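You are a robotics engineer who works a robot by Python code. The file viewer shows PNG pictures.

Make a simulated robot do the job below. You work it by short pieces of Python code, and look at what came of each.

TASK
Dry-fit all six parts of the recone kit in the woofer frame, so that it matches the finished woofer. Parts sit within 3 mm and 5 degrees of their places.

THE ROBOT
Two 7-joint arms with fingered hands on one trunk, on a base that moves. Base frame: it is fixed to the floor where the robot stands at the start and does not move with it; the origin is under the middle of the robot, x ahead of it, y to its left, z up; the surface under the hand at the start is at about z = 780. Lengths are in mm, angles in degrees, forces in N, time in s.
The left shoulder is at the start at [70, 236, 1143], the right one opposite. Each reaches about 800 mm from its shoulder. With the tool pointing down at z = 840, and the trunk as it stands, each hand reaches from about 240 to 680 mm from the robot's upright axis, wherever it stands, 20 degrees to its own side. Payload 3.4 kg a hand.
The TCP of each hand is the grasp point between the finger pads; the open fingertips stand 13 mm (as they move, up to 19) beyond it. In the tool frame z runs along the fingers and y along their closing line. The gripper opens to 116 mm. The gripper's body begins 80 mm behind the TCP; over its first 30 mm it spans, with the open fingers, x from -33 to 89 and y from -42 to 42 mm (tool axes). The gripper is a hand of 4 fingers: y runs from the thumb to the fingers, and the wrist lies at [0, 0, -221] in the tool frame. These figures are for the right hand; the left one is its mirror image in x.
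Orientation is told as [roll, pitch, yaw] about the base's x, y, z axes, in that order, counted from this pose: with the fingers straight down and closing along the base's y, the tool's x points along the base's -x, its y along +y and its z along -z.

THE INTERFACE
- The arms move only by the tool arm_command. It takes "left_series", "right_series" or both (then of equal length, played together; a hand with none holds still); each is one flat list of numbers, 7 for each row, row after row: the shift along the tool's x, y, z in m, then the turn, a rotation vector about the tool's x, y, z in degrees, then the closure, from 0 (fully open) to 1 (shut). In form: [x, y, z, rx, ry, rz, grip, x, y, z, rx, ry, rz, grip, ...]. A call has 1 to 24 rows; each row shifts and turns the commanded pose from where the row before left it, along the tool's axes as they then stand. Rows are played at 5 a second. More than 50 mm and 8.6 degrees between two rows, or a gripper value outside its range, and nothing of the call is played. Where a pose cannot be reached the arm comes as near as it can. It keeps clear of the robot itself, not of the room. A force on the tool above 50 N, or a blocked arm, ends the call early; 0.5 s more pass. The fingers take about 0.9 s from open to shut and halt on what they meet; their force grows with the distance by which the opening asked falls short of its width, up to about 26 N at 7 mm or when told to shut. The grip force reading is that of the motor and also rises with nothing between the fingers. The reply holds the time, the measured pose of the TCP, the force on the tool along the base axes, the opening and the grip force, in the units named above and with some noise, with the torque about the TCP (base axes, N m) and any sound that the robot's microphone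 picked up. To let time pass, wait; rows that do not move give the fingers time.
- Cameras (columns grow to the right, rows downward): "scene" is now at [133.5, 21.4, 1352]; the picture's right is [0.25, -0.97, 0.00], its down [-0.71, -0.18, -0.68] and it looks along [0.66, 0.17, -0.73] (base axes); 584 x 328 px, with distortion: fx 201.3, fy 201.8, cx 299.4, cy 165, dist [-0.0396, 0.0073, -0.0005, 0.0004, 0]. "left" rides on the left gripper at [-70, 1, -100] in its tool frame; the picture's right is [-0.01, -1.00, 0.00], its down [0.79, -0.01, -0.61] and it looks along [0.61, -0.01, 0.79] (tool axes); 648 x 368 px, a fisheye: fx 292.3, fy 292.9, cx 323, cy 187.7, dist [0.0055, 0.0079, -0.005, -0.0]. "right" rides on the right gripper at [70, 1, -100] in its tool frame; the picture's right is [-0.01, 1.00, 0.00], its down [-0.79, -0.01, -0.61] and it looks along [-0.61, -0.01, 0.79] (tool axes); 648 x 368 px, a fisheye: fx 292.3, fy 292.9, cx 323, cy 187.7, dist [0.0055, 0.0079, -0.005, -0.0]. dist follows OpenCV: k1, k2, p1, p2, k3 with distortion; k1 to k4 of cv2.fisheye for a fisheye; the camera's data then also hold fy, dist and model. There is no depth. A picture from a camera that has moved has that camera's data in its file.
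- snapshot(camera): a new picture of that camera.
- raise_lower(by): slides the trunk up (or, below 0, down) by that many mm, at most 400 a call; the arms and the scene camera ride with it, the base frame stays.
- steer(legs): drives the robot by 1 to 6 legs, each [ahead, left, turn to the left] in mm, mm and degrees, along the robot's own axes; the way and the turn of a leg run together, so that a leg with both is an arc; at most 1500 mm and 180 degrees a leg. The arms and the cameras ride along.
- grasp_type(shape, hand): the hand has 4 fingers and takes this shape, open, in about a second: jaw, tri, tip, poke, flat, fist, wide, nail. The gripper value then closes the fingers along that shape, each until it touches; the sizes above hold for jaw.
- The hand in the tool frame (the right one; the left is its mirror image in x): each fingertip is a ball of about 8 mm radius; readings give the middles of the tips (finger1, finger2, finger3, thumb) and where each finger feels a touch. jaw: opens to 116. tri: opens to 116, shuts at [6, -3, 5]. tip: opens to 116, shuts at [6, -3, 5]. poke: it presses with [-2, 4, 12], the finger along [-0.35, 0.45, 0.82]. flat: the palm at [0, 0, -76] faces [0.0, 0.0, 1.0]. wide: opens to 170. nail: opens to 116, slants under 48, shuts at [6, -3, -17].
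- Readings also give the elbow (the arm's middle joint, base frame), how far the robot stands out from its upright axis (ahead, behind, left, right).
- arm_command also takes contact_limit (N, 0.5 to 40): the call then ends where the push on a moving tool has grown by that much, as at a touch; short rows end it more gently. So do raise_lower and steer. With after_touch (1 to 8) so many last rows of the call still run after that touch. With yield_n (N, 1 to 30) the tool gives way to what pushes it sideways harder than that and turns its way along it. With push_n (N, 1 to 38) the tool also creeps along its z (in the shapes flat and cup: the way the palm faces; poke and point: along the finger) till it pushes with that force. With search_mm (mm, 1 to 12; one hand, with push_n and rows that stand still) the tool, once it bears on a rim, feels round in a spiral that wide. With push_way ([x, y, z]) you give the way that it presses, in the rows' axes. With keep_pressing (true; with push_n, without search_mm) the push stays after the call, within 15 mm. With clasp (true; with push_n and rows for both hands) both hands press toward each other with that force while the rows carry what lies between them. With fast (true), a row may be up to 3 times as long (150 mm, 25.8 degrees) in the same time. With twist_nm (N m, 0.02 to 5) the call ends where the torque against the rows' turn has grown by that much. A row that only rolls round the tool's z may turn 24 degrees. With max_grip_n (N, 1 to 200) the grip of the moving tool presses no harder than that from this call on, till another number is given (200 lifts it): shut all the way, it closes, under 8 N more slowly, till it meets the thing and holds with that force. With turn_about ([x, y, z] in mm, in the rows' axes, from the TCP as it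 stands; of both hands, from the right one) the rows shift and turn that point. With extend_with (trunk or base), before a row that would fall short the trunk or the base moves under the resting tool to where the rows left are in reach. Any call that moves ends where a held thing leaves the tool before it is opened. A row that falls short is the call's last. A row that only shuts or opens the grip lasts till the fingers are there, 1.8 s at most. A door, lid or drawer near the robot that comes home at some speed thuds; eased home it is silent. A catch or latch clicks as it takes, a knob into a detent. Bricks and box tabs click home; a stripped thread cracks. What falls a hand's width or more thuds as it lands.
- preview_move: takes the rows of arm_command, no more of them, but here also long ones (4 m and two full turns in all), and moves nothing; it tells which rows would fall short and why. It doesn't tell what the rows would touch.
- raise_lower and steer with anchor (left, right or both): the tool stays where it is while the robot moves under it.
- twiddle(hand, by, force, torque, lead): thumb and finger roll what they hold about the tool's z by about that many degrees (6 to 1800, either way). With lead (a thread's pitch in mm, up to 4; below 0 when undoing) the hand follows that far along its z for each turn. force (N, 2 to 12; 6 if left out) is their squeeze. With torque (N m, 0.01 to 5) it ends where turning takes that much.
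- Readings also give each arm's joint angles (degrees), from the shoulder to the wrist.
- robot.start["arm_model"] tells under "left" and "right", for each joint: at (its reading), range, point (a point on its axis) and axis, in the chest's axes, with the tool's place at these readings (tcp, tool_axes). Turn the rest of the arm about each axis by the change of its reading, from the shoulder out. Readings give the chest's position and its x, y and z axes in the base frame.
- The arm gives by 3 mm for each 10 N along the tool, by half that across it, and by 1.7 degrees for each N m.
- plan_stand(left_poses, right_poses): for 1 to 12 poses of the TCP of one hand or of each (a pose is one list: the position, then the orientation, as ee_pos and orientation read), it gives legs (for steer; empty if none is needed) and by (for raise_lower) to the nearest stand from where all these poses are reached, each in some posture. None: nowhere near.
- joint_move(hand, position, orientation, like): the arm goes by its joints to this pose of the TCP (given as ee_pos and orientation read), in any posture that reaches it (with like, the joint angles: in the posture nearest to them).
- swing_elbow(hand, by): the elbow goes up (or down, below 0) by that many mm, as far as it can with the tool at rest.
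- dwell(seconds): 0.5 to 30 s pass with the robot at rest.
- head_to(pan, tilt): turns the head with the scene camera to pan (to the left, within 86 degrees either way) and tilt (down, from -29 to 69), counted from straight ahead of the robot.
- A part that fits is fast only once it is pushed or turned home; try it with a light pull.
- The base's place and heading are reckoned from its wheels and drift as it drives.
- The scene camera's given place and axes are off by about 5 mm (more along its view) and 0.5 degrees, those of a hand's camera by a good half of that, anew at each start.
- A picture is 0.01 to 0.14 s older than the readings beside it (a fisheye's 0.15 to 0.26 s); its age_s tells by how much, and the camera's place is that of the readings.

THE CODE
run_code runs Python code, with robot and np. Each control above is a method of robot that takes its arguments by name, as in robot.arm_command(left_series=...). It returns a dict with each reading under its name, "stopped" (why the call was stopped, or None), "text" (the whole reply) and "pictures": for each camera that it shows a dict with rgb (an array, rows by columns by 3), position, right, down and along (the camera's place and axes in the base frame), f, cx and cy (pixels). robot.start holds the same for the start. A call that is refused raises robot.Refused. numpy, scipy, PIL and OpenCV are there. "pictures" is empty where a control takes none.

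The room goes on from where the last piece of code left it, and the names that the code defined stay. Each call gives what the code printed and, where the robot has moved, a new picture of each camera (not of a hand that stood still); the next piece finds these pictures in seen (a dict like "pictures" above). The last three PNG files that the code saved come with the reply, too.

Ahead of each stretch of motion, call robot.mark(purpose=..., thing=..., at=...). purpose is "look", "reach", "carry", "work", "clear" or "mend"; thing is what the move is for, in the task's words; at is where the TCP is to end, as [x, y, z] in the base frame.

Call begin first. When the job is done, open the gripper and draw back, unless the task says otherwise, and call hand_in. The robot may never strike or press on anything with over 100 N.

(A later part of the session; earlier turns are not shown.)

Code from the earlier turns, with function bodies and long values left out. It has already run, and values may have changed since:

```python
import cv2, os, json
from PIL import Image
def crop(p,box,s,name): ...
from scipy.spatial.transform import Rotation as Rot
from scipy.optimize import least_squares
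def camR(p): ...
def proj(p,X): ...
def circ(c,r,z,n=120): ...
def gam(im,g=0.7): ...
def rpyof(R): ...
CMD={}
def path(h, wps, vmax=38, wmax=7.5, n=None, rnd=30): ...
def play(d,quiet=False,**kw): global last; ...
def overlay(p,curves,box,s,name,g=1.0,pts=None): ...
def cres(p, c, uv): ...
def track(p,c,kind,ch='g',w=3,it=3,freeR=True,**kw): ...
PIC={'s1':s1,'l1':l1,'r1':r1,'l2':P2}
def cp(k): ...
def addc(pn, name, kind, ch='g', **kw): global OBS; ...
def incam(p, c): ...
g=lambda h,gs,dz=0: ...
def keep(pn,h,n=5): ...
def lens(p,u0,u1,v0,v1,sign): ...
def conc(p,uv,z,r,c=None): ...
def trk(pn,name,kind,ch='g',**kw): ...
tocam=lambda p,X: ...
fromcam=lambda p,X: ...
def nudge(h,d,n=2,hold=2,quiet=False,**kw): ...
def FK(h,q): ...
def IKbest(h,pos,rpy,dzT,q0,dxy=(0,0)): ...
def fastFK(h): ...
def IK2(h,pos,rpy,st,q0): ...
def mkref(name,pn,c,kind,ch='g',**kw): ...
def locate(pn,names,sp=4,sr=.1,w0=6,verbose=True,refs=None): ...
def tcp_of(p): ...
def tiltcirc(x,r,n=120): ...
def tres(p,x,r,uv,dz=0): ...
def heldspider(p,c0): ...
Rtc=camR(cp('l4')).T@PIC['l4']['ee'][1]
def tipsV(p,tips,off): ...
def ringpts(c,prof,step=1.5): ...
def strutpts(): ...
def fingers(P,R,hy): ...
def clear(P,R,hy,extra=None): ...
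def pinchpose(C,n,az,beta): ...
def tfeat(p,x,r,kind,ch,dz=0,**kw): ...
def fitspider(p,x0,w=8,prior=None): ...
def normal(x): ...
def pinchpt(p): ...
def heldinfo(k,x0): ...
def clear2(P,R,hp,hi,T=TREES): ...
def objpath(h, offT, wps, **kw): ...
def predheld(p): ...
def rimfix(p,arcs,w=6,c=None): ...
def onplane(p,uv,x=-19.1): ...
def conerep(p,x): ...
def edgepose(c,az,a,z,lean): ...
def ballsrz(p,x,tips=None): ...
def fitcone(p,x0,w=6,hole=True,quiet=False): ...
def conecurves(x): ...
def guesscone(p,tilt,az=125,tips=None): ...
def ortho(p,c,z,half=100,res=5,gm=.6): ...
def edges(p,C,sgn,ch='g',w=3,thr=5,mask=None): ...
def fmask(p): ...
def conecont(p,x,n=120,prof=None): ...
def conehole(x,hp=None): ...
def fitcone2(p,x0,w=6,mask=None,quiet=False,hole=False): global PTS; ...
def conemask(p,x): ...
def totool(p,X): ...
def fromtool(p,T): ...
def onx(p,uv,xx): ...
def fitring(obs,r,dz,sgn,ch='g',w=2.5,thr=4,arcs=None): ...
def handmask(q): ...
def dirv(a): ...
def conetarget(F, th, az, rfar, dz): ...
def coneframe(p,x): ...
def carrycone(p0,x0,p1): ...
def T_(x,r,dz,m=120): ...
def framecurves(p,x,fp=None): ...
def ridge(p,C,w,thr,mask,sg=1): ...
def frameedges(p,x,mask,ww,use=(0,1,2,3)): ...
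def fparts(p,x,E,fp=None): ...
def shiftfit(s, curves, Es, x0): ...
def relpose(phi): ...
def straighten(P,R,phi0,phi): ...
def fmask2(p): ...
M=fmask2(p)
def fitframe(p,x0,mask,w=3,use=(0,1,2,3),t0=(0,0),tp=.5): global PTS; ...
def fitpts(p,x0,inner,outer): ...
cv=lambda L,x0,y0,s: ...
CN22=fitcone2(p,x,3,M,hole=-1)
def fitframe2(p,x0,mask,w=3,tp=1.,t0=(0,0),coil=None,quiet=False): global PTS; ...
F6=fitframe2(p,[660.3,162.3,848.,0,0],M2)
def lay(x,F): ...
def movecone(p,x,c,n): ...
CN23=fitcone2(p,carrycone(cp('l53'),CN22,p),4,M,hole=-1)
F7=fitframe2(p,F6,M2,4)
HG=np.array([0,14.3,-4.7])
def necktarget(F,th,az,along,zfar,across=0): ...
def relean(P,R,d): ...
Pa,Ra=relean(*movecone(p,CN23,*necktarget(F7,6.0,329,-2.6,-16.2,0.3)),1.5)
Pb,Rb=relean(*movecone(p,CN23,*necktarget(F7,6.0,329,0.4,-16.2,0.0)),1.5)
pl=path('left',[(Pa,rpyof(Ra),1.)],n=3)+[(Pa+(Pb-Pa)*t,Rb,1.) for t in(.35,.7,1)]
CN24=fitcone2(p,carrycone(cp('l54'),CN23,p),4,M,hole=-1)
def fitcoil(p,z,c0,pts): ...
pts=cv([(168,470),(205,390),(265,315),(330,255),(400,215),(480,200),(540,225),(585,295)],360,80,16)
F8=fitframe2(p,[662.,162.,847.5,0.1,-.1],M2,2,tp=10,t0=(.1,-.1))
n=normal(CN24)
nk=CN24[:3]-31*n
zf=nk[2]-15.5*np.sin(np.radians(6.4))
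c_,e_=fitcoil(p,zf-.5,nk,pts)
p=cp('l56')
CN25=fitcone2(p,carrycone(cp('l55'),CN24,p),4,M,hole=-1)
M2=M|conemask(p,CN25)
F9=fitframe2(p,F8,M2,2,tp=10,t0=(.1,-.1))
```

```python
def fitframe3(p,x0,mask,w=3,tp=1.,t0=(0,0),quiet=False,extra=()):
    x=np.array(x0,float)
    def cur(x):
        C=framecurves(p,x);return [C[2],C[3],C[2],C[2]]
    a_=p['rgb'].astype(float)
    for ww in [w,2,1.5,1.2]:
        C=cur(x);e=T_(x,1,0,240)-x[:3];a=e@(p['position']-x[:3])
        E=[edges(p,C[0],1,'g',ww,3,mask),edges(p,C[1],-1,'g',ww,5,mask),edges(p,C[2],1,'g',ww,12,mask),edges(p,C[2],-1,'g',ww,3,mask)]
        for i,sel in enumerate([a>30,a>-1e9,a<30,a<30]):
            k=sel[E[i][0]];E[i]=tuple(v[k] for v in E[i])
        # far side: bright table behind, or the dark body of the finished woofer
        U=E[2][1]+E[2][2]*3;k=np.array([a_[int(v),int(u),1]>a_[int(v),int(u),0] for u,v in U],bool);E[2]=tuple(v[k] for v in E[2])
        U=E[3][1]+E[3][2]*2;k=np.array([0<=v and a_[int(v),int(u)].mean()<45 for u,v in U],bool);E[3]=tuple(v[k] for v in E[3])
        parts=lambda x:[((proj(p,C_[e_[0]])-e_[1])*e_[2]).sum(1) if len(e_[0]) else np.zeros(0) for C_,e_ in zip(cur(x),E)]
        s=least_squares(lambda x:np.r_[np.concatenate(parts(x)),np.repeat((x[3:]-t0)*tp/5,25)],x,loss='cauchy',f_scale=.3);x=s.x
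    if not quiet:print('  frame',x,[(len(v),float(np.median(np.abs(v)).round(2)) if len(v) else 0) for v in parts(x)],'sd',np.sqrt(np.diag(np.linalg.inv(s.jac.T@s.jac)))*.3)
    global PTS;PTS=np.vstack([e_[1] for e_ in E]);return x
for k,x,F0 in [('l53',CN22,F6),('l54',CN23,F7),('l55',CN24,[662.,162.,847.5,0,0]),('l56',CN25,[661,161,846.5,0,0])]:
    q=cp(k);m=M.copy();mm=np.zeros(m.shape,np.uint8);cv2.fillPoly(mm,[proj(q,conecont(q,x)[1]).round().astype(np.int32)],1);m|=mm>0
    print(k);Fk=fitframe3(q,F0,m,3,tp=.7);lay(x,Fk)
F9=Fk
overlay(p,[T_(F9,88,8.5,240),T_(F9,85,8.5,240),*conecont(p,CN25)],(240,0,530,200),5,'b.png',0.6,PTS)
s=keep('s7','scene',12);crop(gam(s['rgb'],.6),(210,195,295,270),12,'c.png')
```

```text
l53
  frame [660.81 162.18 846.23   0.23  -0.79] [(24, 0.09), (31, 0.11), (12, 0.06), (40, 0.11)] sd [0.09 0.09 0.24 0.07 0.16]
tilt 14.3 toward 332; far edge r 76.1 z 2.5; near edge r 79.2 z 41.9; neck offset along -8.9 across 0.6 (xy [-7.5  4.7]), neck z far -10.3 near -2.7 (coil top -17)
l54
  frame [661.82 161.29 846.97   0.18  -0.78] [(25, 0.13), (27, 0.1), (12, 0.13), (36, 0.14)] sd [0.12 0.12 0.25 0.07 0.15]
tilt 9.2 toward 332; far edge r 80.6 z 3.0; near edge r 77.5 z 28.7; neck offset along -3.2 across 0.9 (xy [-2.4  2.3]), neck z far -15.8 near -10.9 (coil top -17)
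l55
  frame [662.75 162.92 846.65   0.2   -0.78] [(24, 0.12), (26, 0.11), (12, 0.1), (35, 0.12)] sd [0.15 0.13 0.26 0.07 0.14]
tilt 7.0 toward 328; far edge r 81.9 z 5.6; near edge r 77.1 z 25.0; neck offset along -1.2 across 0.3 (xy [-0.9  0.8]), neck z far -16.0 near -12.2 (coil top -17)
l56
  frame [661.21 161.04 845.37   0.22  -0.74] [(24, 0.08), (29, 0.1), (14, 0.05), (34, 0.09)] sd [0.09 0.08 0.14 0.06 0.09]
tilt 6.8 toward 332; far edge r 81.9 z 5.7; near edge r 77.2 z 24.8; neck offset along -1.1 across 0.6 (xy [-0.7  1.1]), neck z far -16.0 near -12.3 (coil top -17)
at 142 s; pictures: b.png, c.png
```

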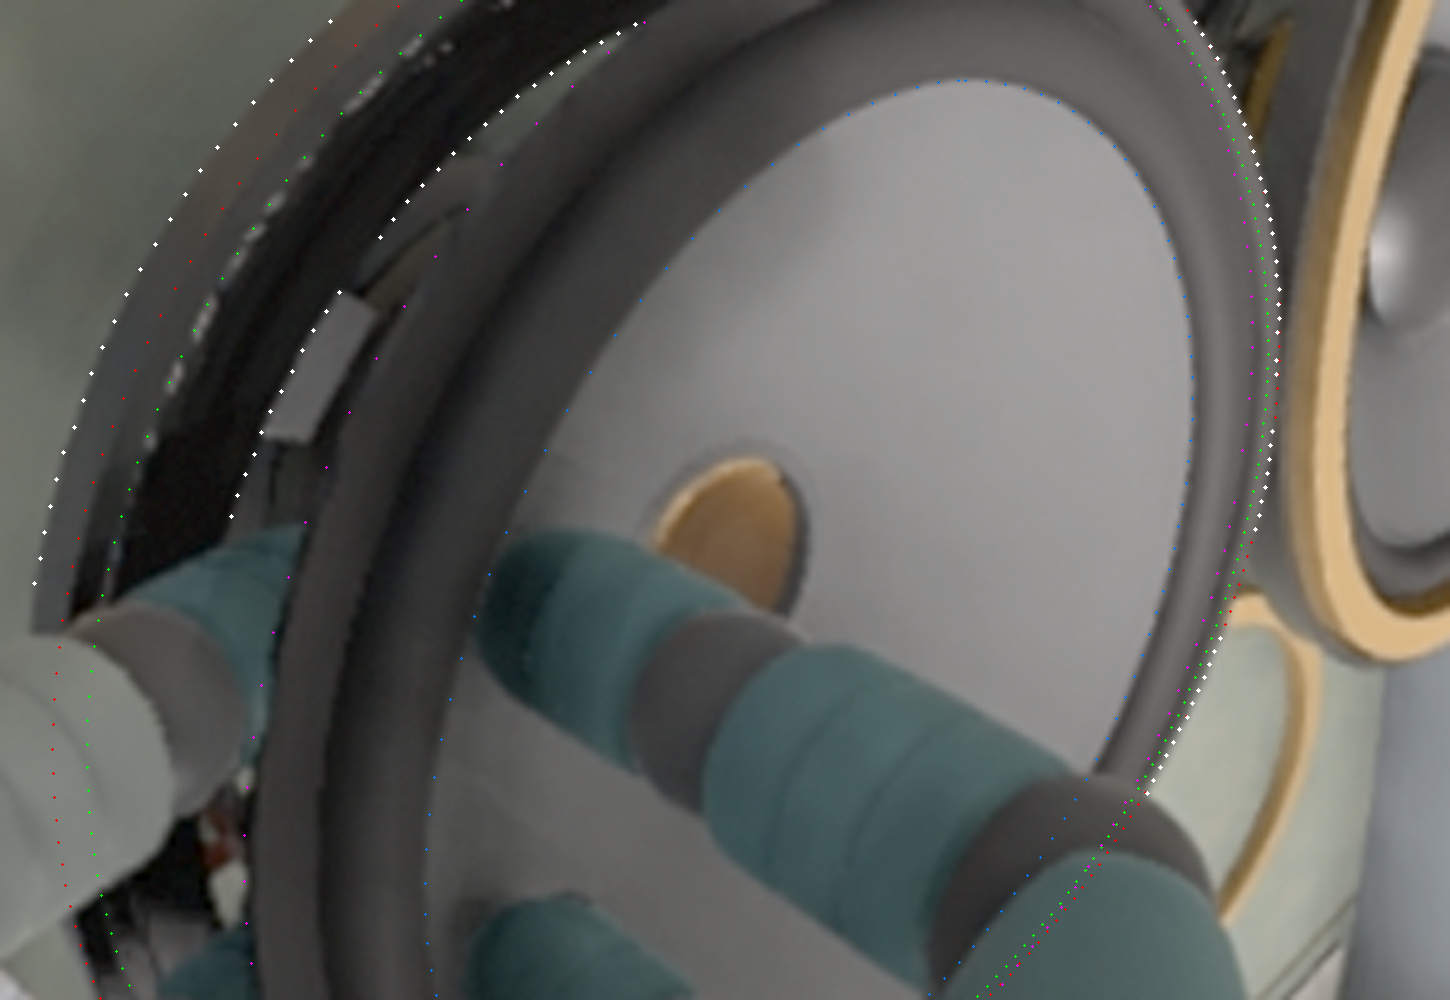

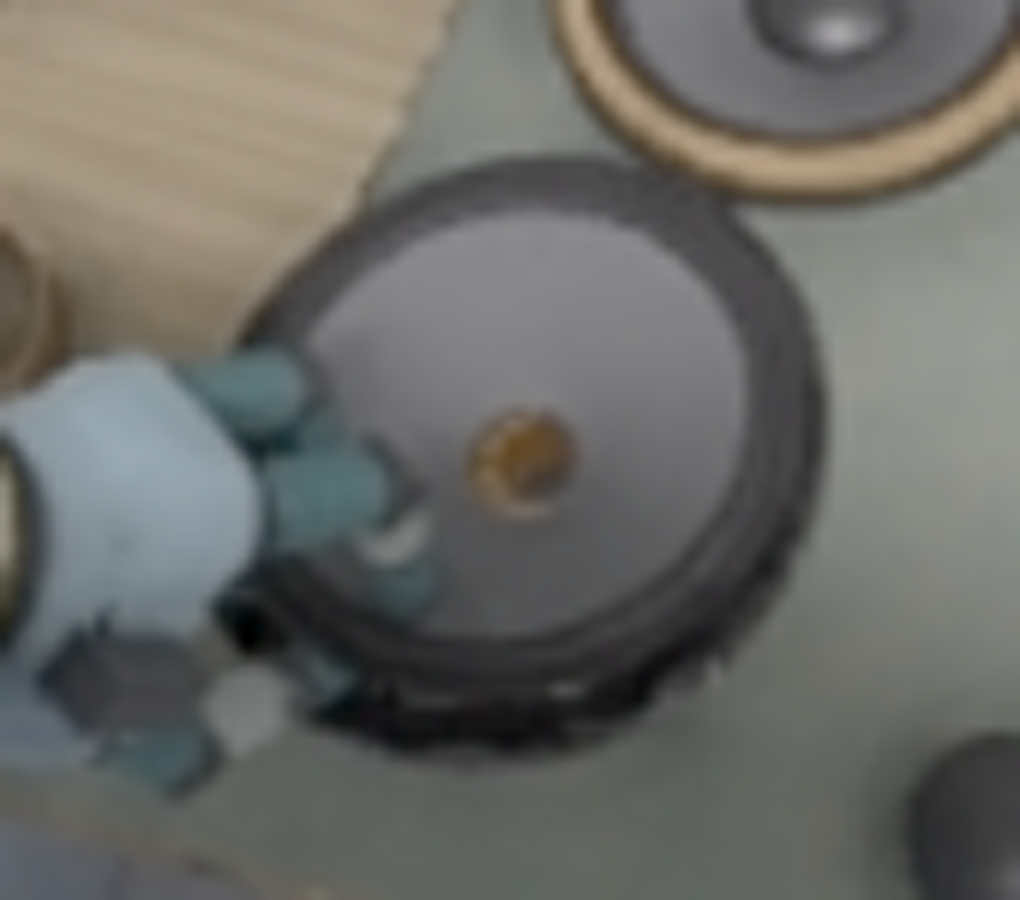

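```python
robot.mark(purpose='mend',thing='cone',at=[611,195,875])
c,n,u=conetarget(F9,8.7,331,83.0,0)
P,R=movecone(p,CN25,c,n);print(P-CMD['left']['p'],rpyof(R))
pl=path('left',[(P,rpyof(R),1.)],n=4)
r=play({'left':pl+[pl[-1]]*4},contact_limit=4)
def look(k,kp,xp,Fp,hole=-1):
    global p
    keep(k,'left');p=cp(k);x=fitcone2(p,carrycone(cp(kp),xp,p),4,M,hole=hole);conerep(p,x)
    m=M.copy();mm=np.zeros(m.shape,np.uint8);cv2.fillPoly(mm,[proj(p,conecont(p,x)[1]).round().astype(np.int32)],1);m|=mm>0
    F_=fitframe3(p,Fp,m,4,tp=3,t0=(.2,-.75));lay(x,F_)
    overlay(p,[T_(F_,88,8.5,240),T_(F_,85,8.5,240),*conecont(p,x)],(240,0,530,200),4,'b.png',0.6,PTS)
    u0,v0=proj(p,conehole(x)).mean(0).round().astype(int)
    overlay(p,[T_(F_,13.3,-16.3,80),T_(F_,15.2,-16.3,80),conehole(x)],(u0-28,v0-32,u0+28,v0+24),14,'c.png',0.6)
    return x,F_
CN26,F10=look('l57','l56',CN25,F9)
```

```text
[ 1.28 -1.45  3.55] [-26.65   0.99  56.53]
t 143.7 stopped: None
   left_ee_pos: [611.9, 194.6, 872.6]
   left_orientation: [-26.8, 0.9, 56.4]
   left_wrist_force: [-0.9, 0.2, 1.6]
   left_mean force: [-0.2, 0.09, 0.82]
   left_wrist_torque: [-0.02, -0.07, 0.04]
   left_width: 6.7
   left_grasp_force: 1.2
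   left_shape: jaw
   left_fingertips: [[-18.4, 13.1, 4.7], [19.1, 12.6, 3.5], [19.3, -11.3, 4.8], [-19.1, -10.9, 4.9]]
   left_touch: [[-17.4, 12.5, -9.7], [17.0, 13.0, -9.2], [20.3, -5.2, 8.0], [-21.1, -4.7, 7.2]]
   left_joint angles: [62.0, 90.7, -114.3, 134.4, 25.8, -33.0, -134.7]
   left_elbow: [397.3, 451.1, 1259.7]
   left joints allow a turn about the tool's z of: [30.0, -300.0]
left measured-commanded [ 0.86 -0.02 -1.24]
  cone [665.36 159.63 863.3    4.21   6.2 ] [91, 34, 10] 0.12 tilt 7.5
centre in tool [ -1.04 -51.63  37.84] normal in tool [  1.13 -32.36 -47.27]
  frame [662.04 161.77 846.28   0.14  -0.8 ] [(24, 0.1), (27, 0.06), (12, 0.11), (33, 0.06)] sd [0.1  0.07 0.15 0.06 0.08]
tilt 8.1 toward 330; far edge r 83.2 z 4.3; near edge r 75.4 z 26.9; neck offset along -0.2 across -0.0 (xy [-0.2  0.1]), neck z far -15.9 near -11.5 (coil top -17)
at 144 s; pictures: scene, b.png, c.png
```

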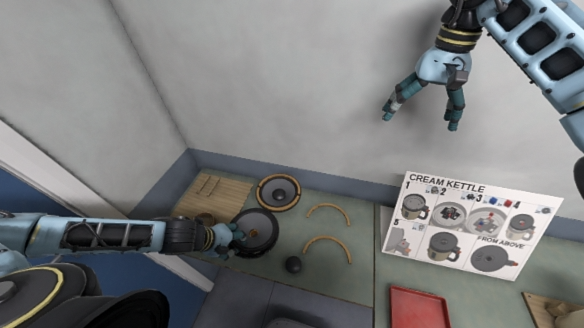

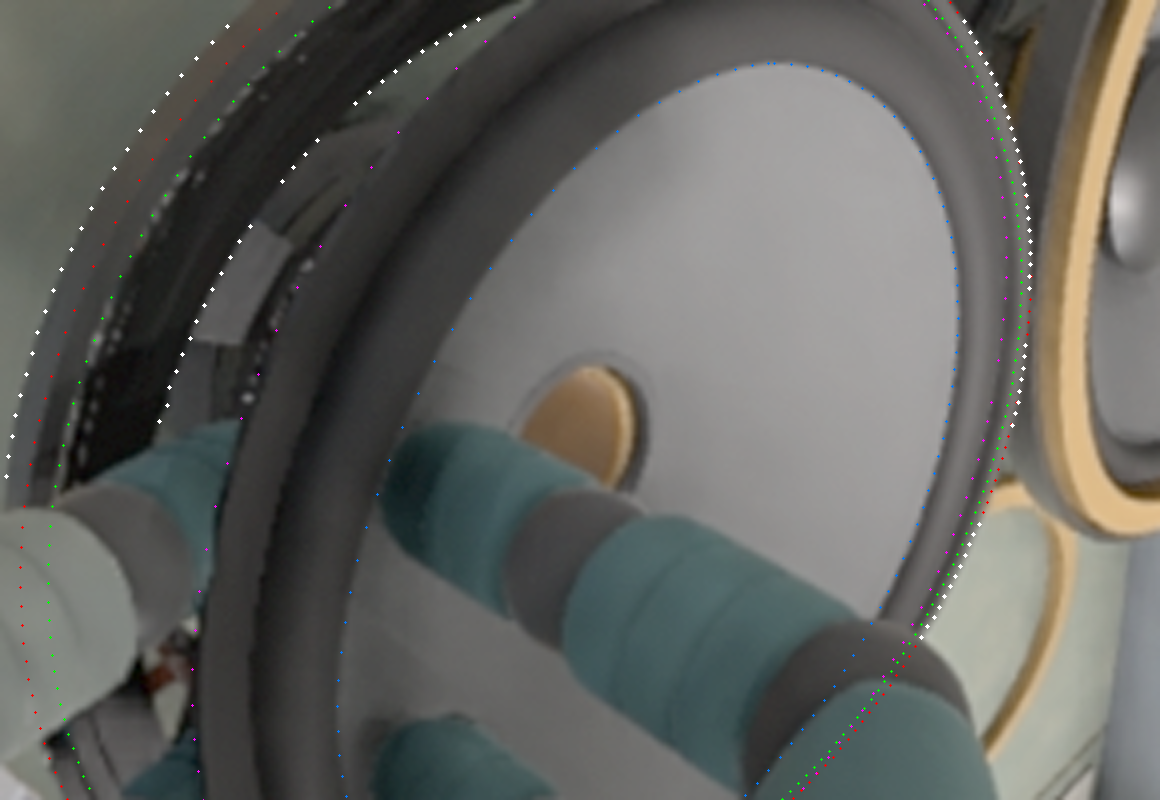

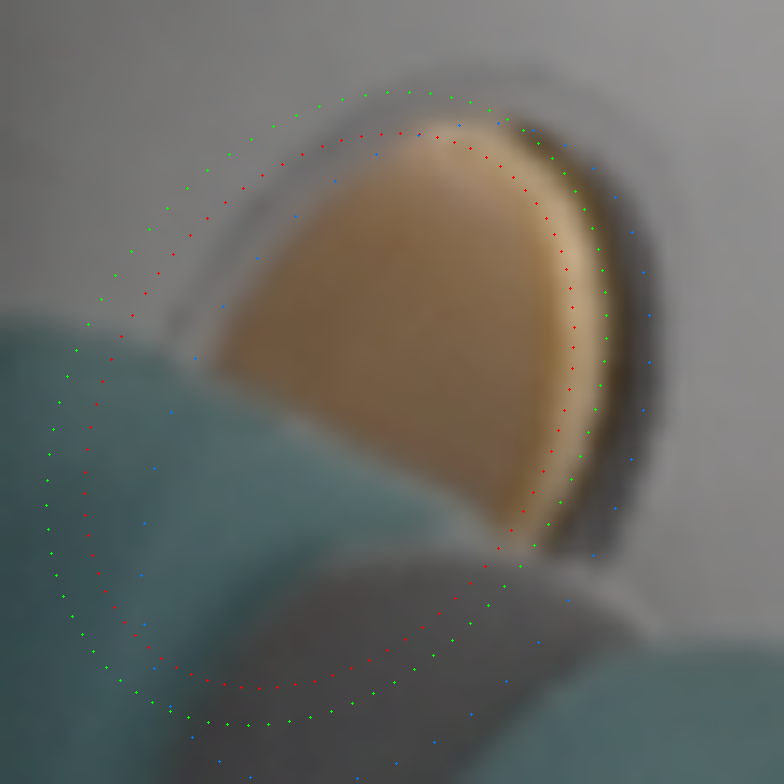

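```python
def lipclear(Tp,Rt,hy,F):
    # Tp,Rt: tool pose in the picture frame; outer fingers against lip, step and seat
    RF=Rot.from_rotvec(np.radians([F[3],F[4],0])).as_matrix();s=np.arange(0,40,1.);sl=np.radians(np.interp(hy,[8,25,40,66],[42,35,28,8]));o=[]
    for sx in(-19,19):
        X=(Tp+np.c_[np.full(len(s),sx),hy+s*np.sin(sl),8.7-s*np.cos(sl)]@Rt.T-F[:3])@RF;r_=np.hypot(X[:,0],X[:,1]);z=X[:,2];rad=8+s*.04
        d=[np.hypot(np.maximum(0,np.maximum(a-r_,r_-b)),np.maximum(0,z-h))-rad for a,b,h in[(85,88,8.5),(81,85,4.6),(73,81,2.9)]]
        o.append((round(r_[0],1),round(z[0],1),round(np.min(d),1)))
    return [tuple(map(float,v)) for v in o]
Tp=tcp_of(p);Rt=camR(p)@Rtc
Ft=F10.copy();print(lipclear(Tp,Rt,12.8,F10));Ft[3:]=[.1,-.3];print(lipclear(Tp,Rt,12.8,Ft))
for th in(6.8,6.4,6.0):
  for dl in (0,-4):
    c,n,u=conetarget(F10,th,330,80.1*np.cos(np.radians(th))+29.6*np.sin(np.radians(th))-.3,-.3)
    P,R=relean(*movecone(p,CN26,c,n),dl);Q=R@CMD['left']['R'].T
    print(th,dl,P-CMD['left']['p'],lipclear(Tp+P-CMD['left']['p'],Q@Rt,12.8,F10))
```

```text
[(69.0, 14.0, 3.1), (69.5, 15.1, 4.0)]
[(69.1, 13.7, 2.7), (69.6, 14.6, 3.3)]
6.8 0 [-0.79  0.53 -3.26] [(69.6, 10.6, -0.6), (70.1, 11.7, 0.3)]
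6.8 -4 [-0.69  0.44 -4.3 ] [(70.4, 10.1, -0.4), (70.9, 11.2, 0.4)]
6.4 0 [-1.02  0.67 -4.26] [(69.8, 9.6, -1.7), (70.3, 10.6, -0.9)]
6.4 -4 [-0.91  0.58 -5.3 ] [(70.6, 9.1, -1.5), (71.1, 10.1, -0.7)]
6.0 0 [-1.25  0.82 -5.25] [(70.0, 8.6, -2.8), (70.5, 9.6, -2.0)]
6.0 -4 [-1.13  0.72 -6.29] [(70.7, 8.0, -2.6), (71.3, 9.1, -1.9)]
at 144 s; pictures: none, as the robot has not moved
```

```python
th=6.8
c,n,u=conetarget(F10,th,330,80.1*np.cos(np.radians(th))+29.6*np.sin(np.radians(th))-.2,-.3)
P,R=movecone(p,CN26,c,n)
robot.mark(purpose='carry',thing='cone',at=list(map(float,P)))
pl=path('left',[(P,rpyof(R),1.)],n=3)
r=play({'left':pl+[pl[-1]]*4},contact_limit=3)
CN27,F11=look('l58','l57',CN26,F10)
print(lipclear(tcp_of(p),camR(p)@Rtc,12.8,F11))
```

```text
t 145.3 stopped: None
   left_ee_pos: [610.4, 194.8, 870.7]
   left_orientation: [-27.8, 1.1, 56.4]
   left_wrist_force: [0.1, -0.1, -0.3]
   left_mean force: [0.29, -0.15, 0.45]
   left_wrist_torque: [-0.04, -0.09, -0.01]
   left_width: 6.7
   left_grasp_force: 1.4
   left_shape: jaw
   left_fingertips: [[-18.4, 13.1, 4.7], [19.1, 12.6, 3.5], [19.3, -11.3, 4.8], [-19.1, -10.9, 4.9]]
   left_touch: [[-18.6, 13.0, -9.5], [18.2, 12.6, -9.5], [18.7, -4.6, 7.9], [-22.0, -4.3, 6.7]]
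   left_joint angles: [61.3, 90.7, -114.9, 134.0, 22.6, -31.5, -132.4]
   left_elbow: [397.3, 451.1, 1259.7]
   left joints allow a turn about the tool's z of: [40.0, -300.0]
left measured-commanded [ 0.07 -0.3   0.12]
  cone [664.14 158.31 861.83   3.76   5.28] [92, 25, 10] 0.08 tilt 6.5
centre in tool [ -1.32 -51.78  37.94] normal in tool [  1.22 -32.3  -47.31]
  frame [661.44 160.64 846.32   0.23  -0.78] [(24, 0.12), (27, 0.08), (13, 0.1), (34, 0.1)] sd [0.11 0.08 0.15 0.06 0.08]
tilt 7.0 toward 330; far edge r 83.0 z 4.3; near edge r 76.0 z 23.9; neck offset along -0.1 across -0.5 (xy [-0.3 -0.4]), neck z far -17.2 near -13.4 (coil top -17)
[(69.3, 11.3, 0.2), (70.2, 12.4, 1.0)]
at 145 s; pictures: scene, b.png, c.png
```

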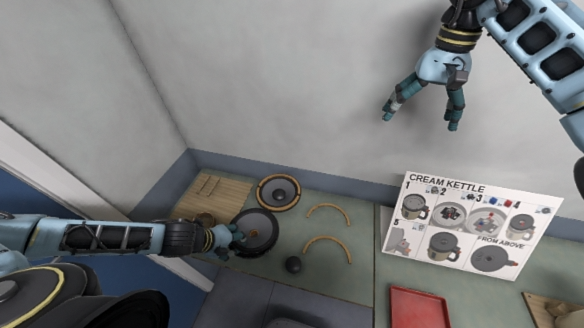

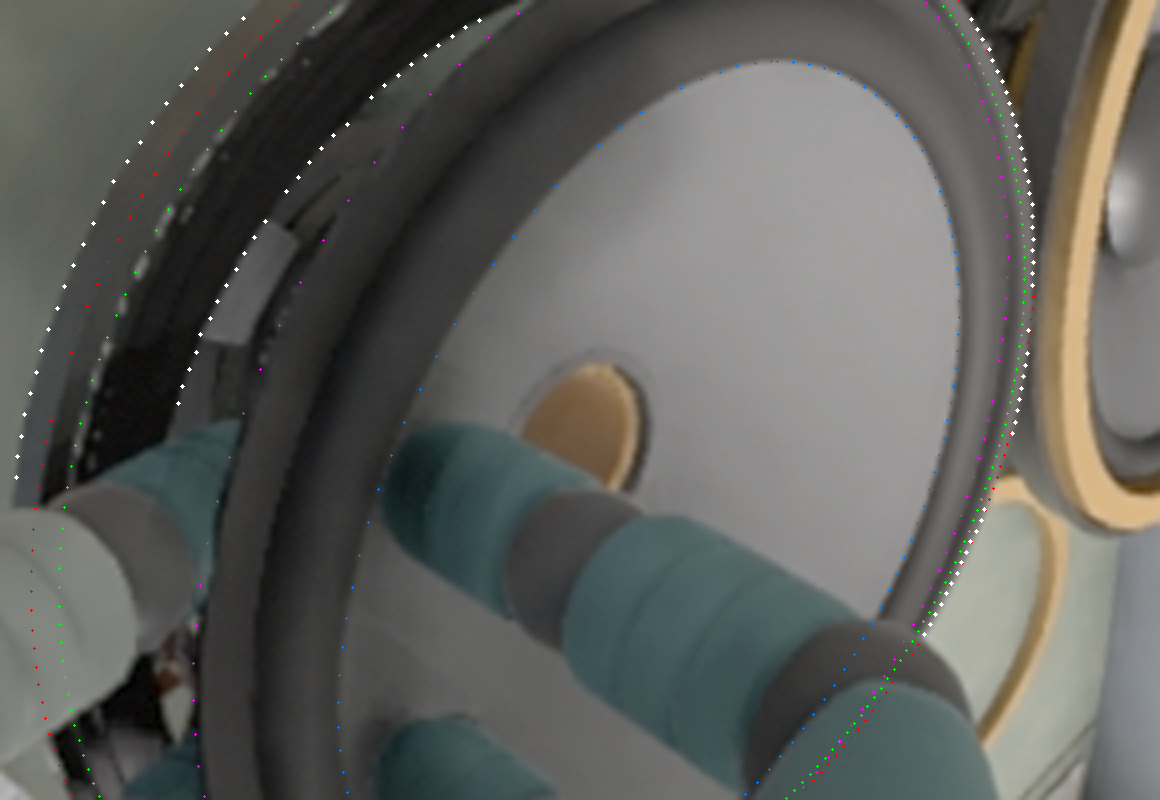

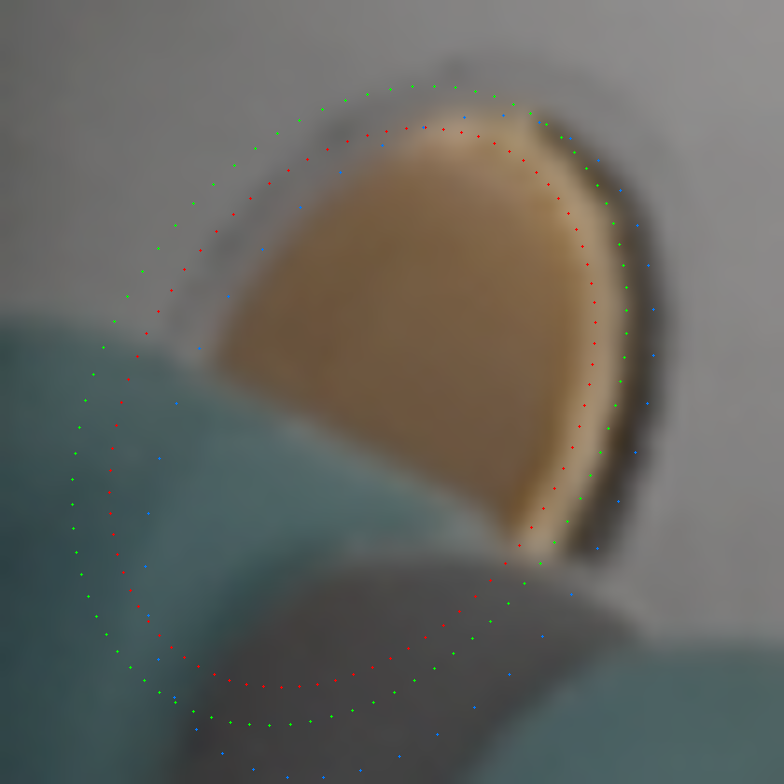

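```python
P0=CMD['left']['p'].copy();Rr=CMD['left']['R'].copy();e=dirv(146.4)
pl=[]
for dr,dz,hy in [(1.5,1.0,13.6),(4,2.0,15.2),(7,3.2,16.8),(10,4.3,18.4),(13,5.3,20),(16,6.2,21.6),(19,6.8,23.2),(22,7.4,24.8),(24,9,26.4),(25,13,26.4),(25,19,26.4)]:
    pl.append((P0+e*dr+[0,0,dz]-Rr[:,1]*(hy-12.4),Rr,1-(2*hy-16)/116))
robot.mark(purpose='clear',thing='cone',at=list(map(float,pl[-1][0])))
r=play({'left':pl+[pl[-1]]*3},contact_limit=4,max_grip_n=3)
p=keep('l59','left');Image.fromarray(gam(p['rgb'],.7)).resize((1296,736),Image.LANCZOS).save('a.png')
s=keep('s8','scene',12);crop(gam(s['rgb'],.6),(200,165,310,270),9,'c.png')
```

```text
t 148.3 stopped: None
   left_ee_pos: [600.2, 203.0, 895.3]
   left_orientation: [-27.7, 1.0, 56.4]
   left_wrist_force: [-0.2, -0.6, 0.5]
   left_mean force: [-0.1, -0.21, -0.1]
   left_wrist_torque: [-0.01, -0.01, 0.01]
   left_width: 36.7
   left_grasp_force: 0.1
   left_shape: jaw
   left_fingertips: [[-19.0, 27.0, 5.1], [18.4, 26.7, 5.1], [18.8, -26.7, 4.8], [-19.0, -26.0, 4.8]]
   left_joint angles: [61.1, 97.4, -112.3, 139.0, 28.7, -32.1, -139.7]
   left_elbow: [370.5, 458.0, 1276.2]
   left joints allow a turn about the tool's z of: [30.0, -320.0]
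left measured-commanded [ 0.32  0.8  -0.85]
at 148 s; pictures: scene, left, a.png, c.png
```

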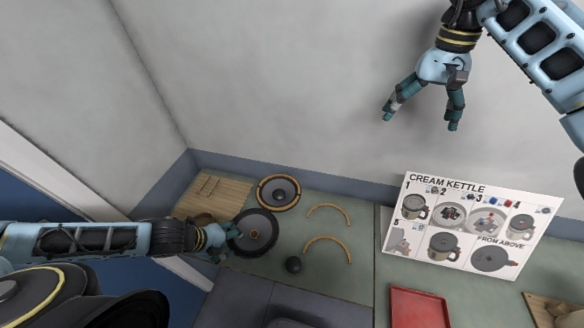

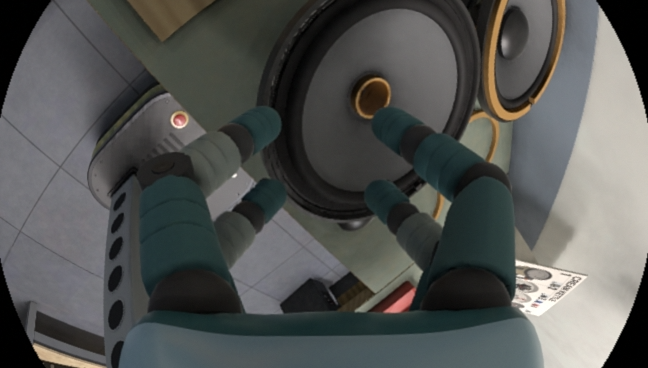

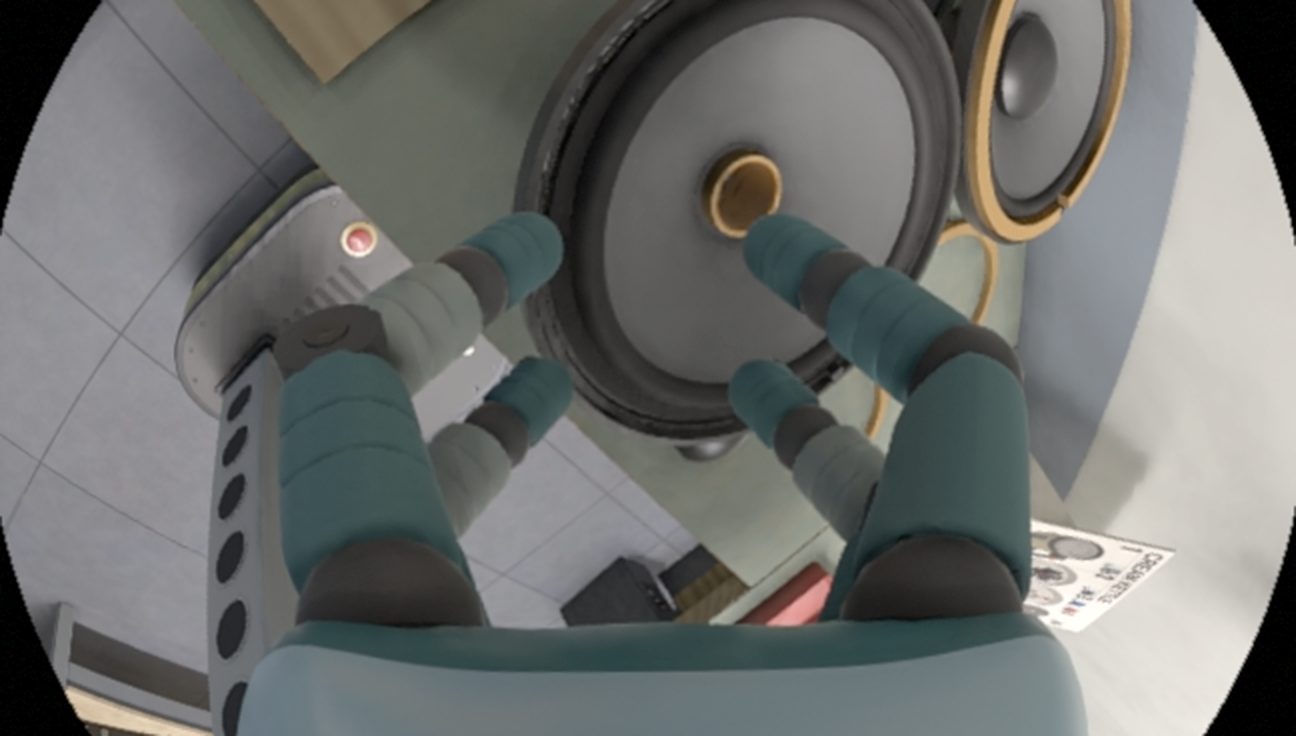

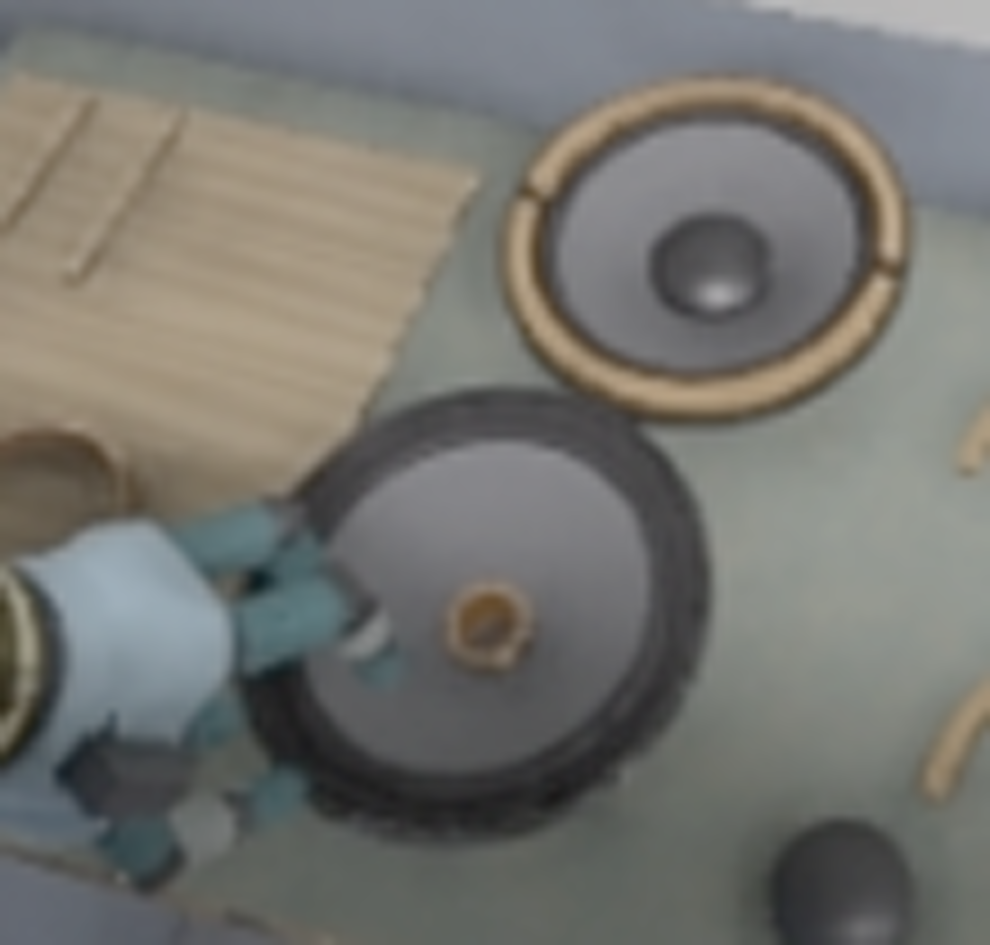

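```python
p=cp('l59')
mm=np.zeros(p['rgb'].shape[:2],np.uint8)
for poly in [[(120,368),(135,160),(255,100),(286,105),(290,210),(250,275),(250,368)],[(367,104),(400,104),(515,172),(530,368),(405,368),(400,260),(360,200),(362,178),(395,175),(367,135)]]:cv2.fillPoly(mm,[np.array(poly,np.int32)],1)
M3=mm>0
F12=fitframe3(p,[661.4,161,846.5,.2,-.7],M3,5,tp=1,t0=(.2,-.7));P1_=PTS
def fitinner(p,x0,mask,w=6):
    x=np.array(x0,float)
    for ww in [w,3,2,1.5]:
        E=edges(p,conecont(p,x,200)[0],-1,'g',ww,3,mask)
        s=least_squares(lambda x:((proj(p,conecont(p,x,200)[0][E[0]])-E[1])*E[2]).sum(1),x,loss='cauchy',f_scale=.3);x=s.x
    print('  inner',x,len(E[0]),np.median(np.abs(s.fun)).round(2));return x
CN28=fitinner(p,[F12[0],F12[1],F12[2]+4.5,0,0],M3);print('cone-frame',CN28-F12)
c_,uv,e_=track(p,[F12[0],F12[1],F12[2]-16.5,14.2],'br','g',w=3,thr=3);print('coil',c_-[*F12[:3],0],len(uv),e_)
overlay(p,[T_(F12,88,8.5,240),T_(F12,85,8.5,240),T_(F12,81.2,4.6,240),*conecont(p,CN28),circ(c_,c_[3],c_[2],40)],(245,0,495,230),5,'b.png',0.6,P1_)
crop(gam(p['rgb'],.5),(245,0,495,230),5,'c.png')
```

```text
frame [662.93 161.06 844.38  -0.14  -1.37] [(33, 0.17), (0, 0), (10, 0.19), (36, 0.11)] sd [0.14 0.13 0.18 0.11 0.19]
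  inner [662.06 161.33 850.74   0.18  -0.37] 154 0.06
cone-frame [-0.86  0.27  6.37  0.32  1.  ]
coil [ -0.44  -1.13 -16.5   14.25] 79 0.1905554368644759
at 148 s; pictures: b.png, c.png
```

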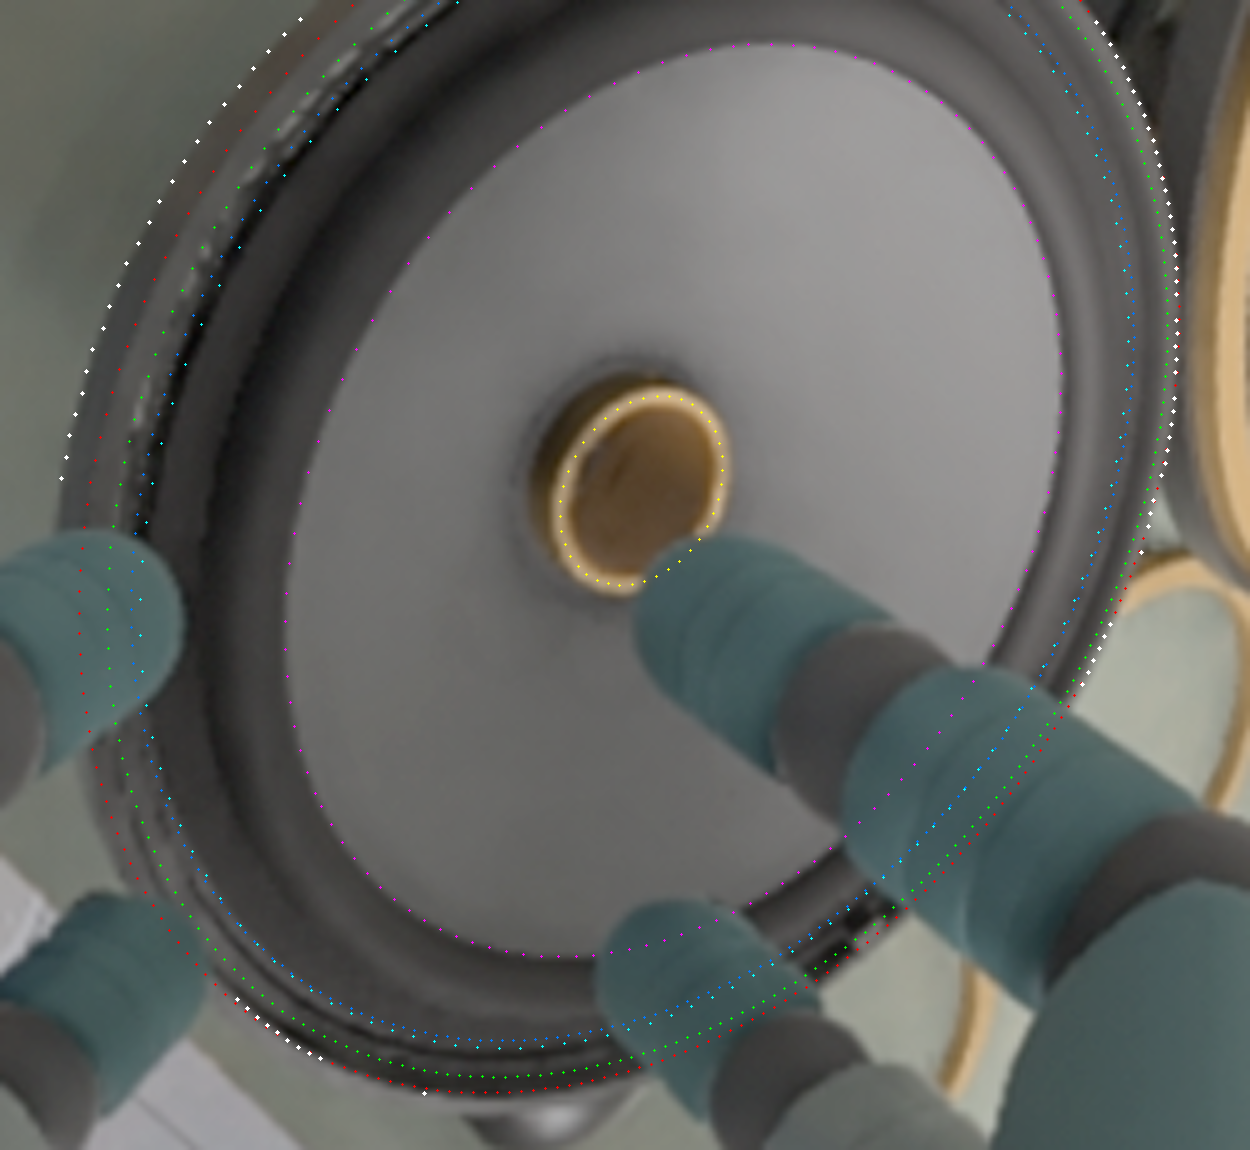

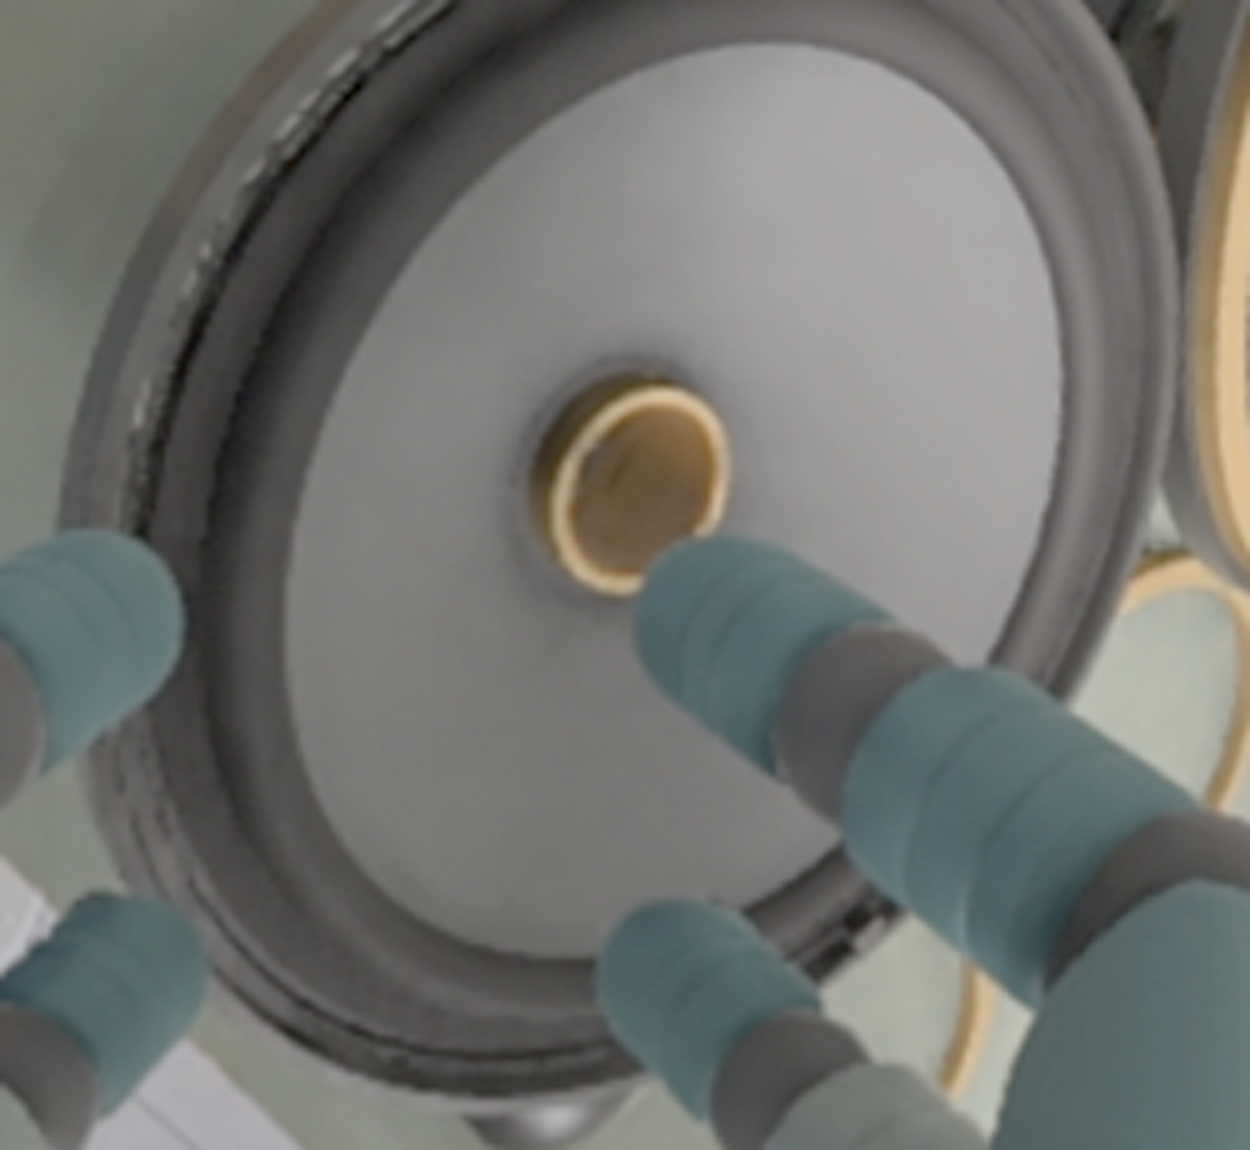

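```python
CAP=np.array([601,18.5,788.])
ims=[]
for k in PIC:
    q=cp(k)
    u,v=proj(q,CAP[None])[0];d=np.linalg.norm(CAP-q['position']);H,W=q['rgb'].shape[:2]
    if 15<u<W-15 and 10<v<H-10 and (CAP-q['position'])@q['along']>0:
        el=np.degrees(np.arcsin((q['position'][2]-CAP[2])/d));h=int(max(16,292*45/d));pad=cv2.copyMakeBorder(gam(q['rgb'],.6),80,80,80,80,0)
        im=cv2.resize(pad[int(v)+80-h:int(v)+80+h,int(u)+80-h:int(u)+80+h],(200,200),interpolation=cv2.INTER_CUBIC);cv2.putText(im,'%s e%d d%d'%(k,el,d),(3,14),0,.45,(255,255,0),1);ims.append(im)
while len(ims)%8:ims.append(ims[0]*0)
Image.fromarray(np.vstack([np.hstack(ims[i:i+8]) for i in range(0,len(ims),8)])).save('a.png')
ks=['l%d'%i for i in range(9,25)]
ims=[cv2.resize(gam(PIC[k]['rgb'],.7),(432,245)) for k in ks]
for im,k in zip(ims,ks):cv2.putText(im,k,(5,20),0,.7,(255,255,0),2)
Image.fromarray(np.vstack([np.hstack(ims[i*4:i*4+4]) for i in range(4)])).save('b.png')
```

```text
at 148 s; pictures: a.png, b.png
```

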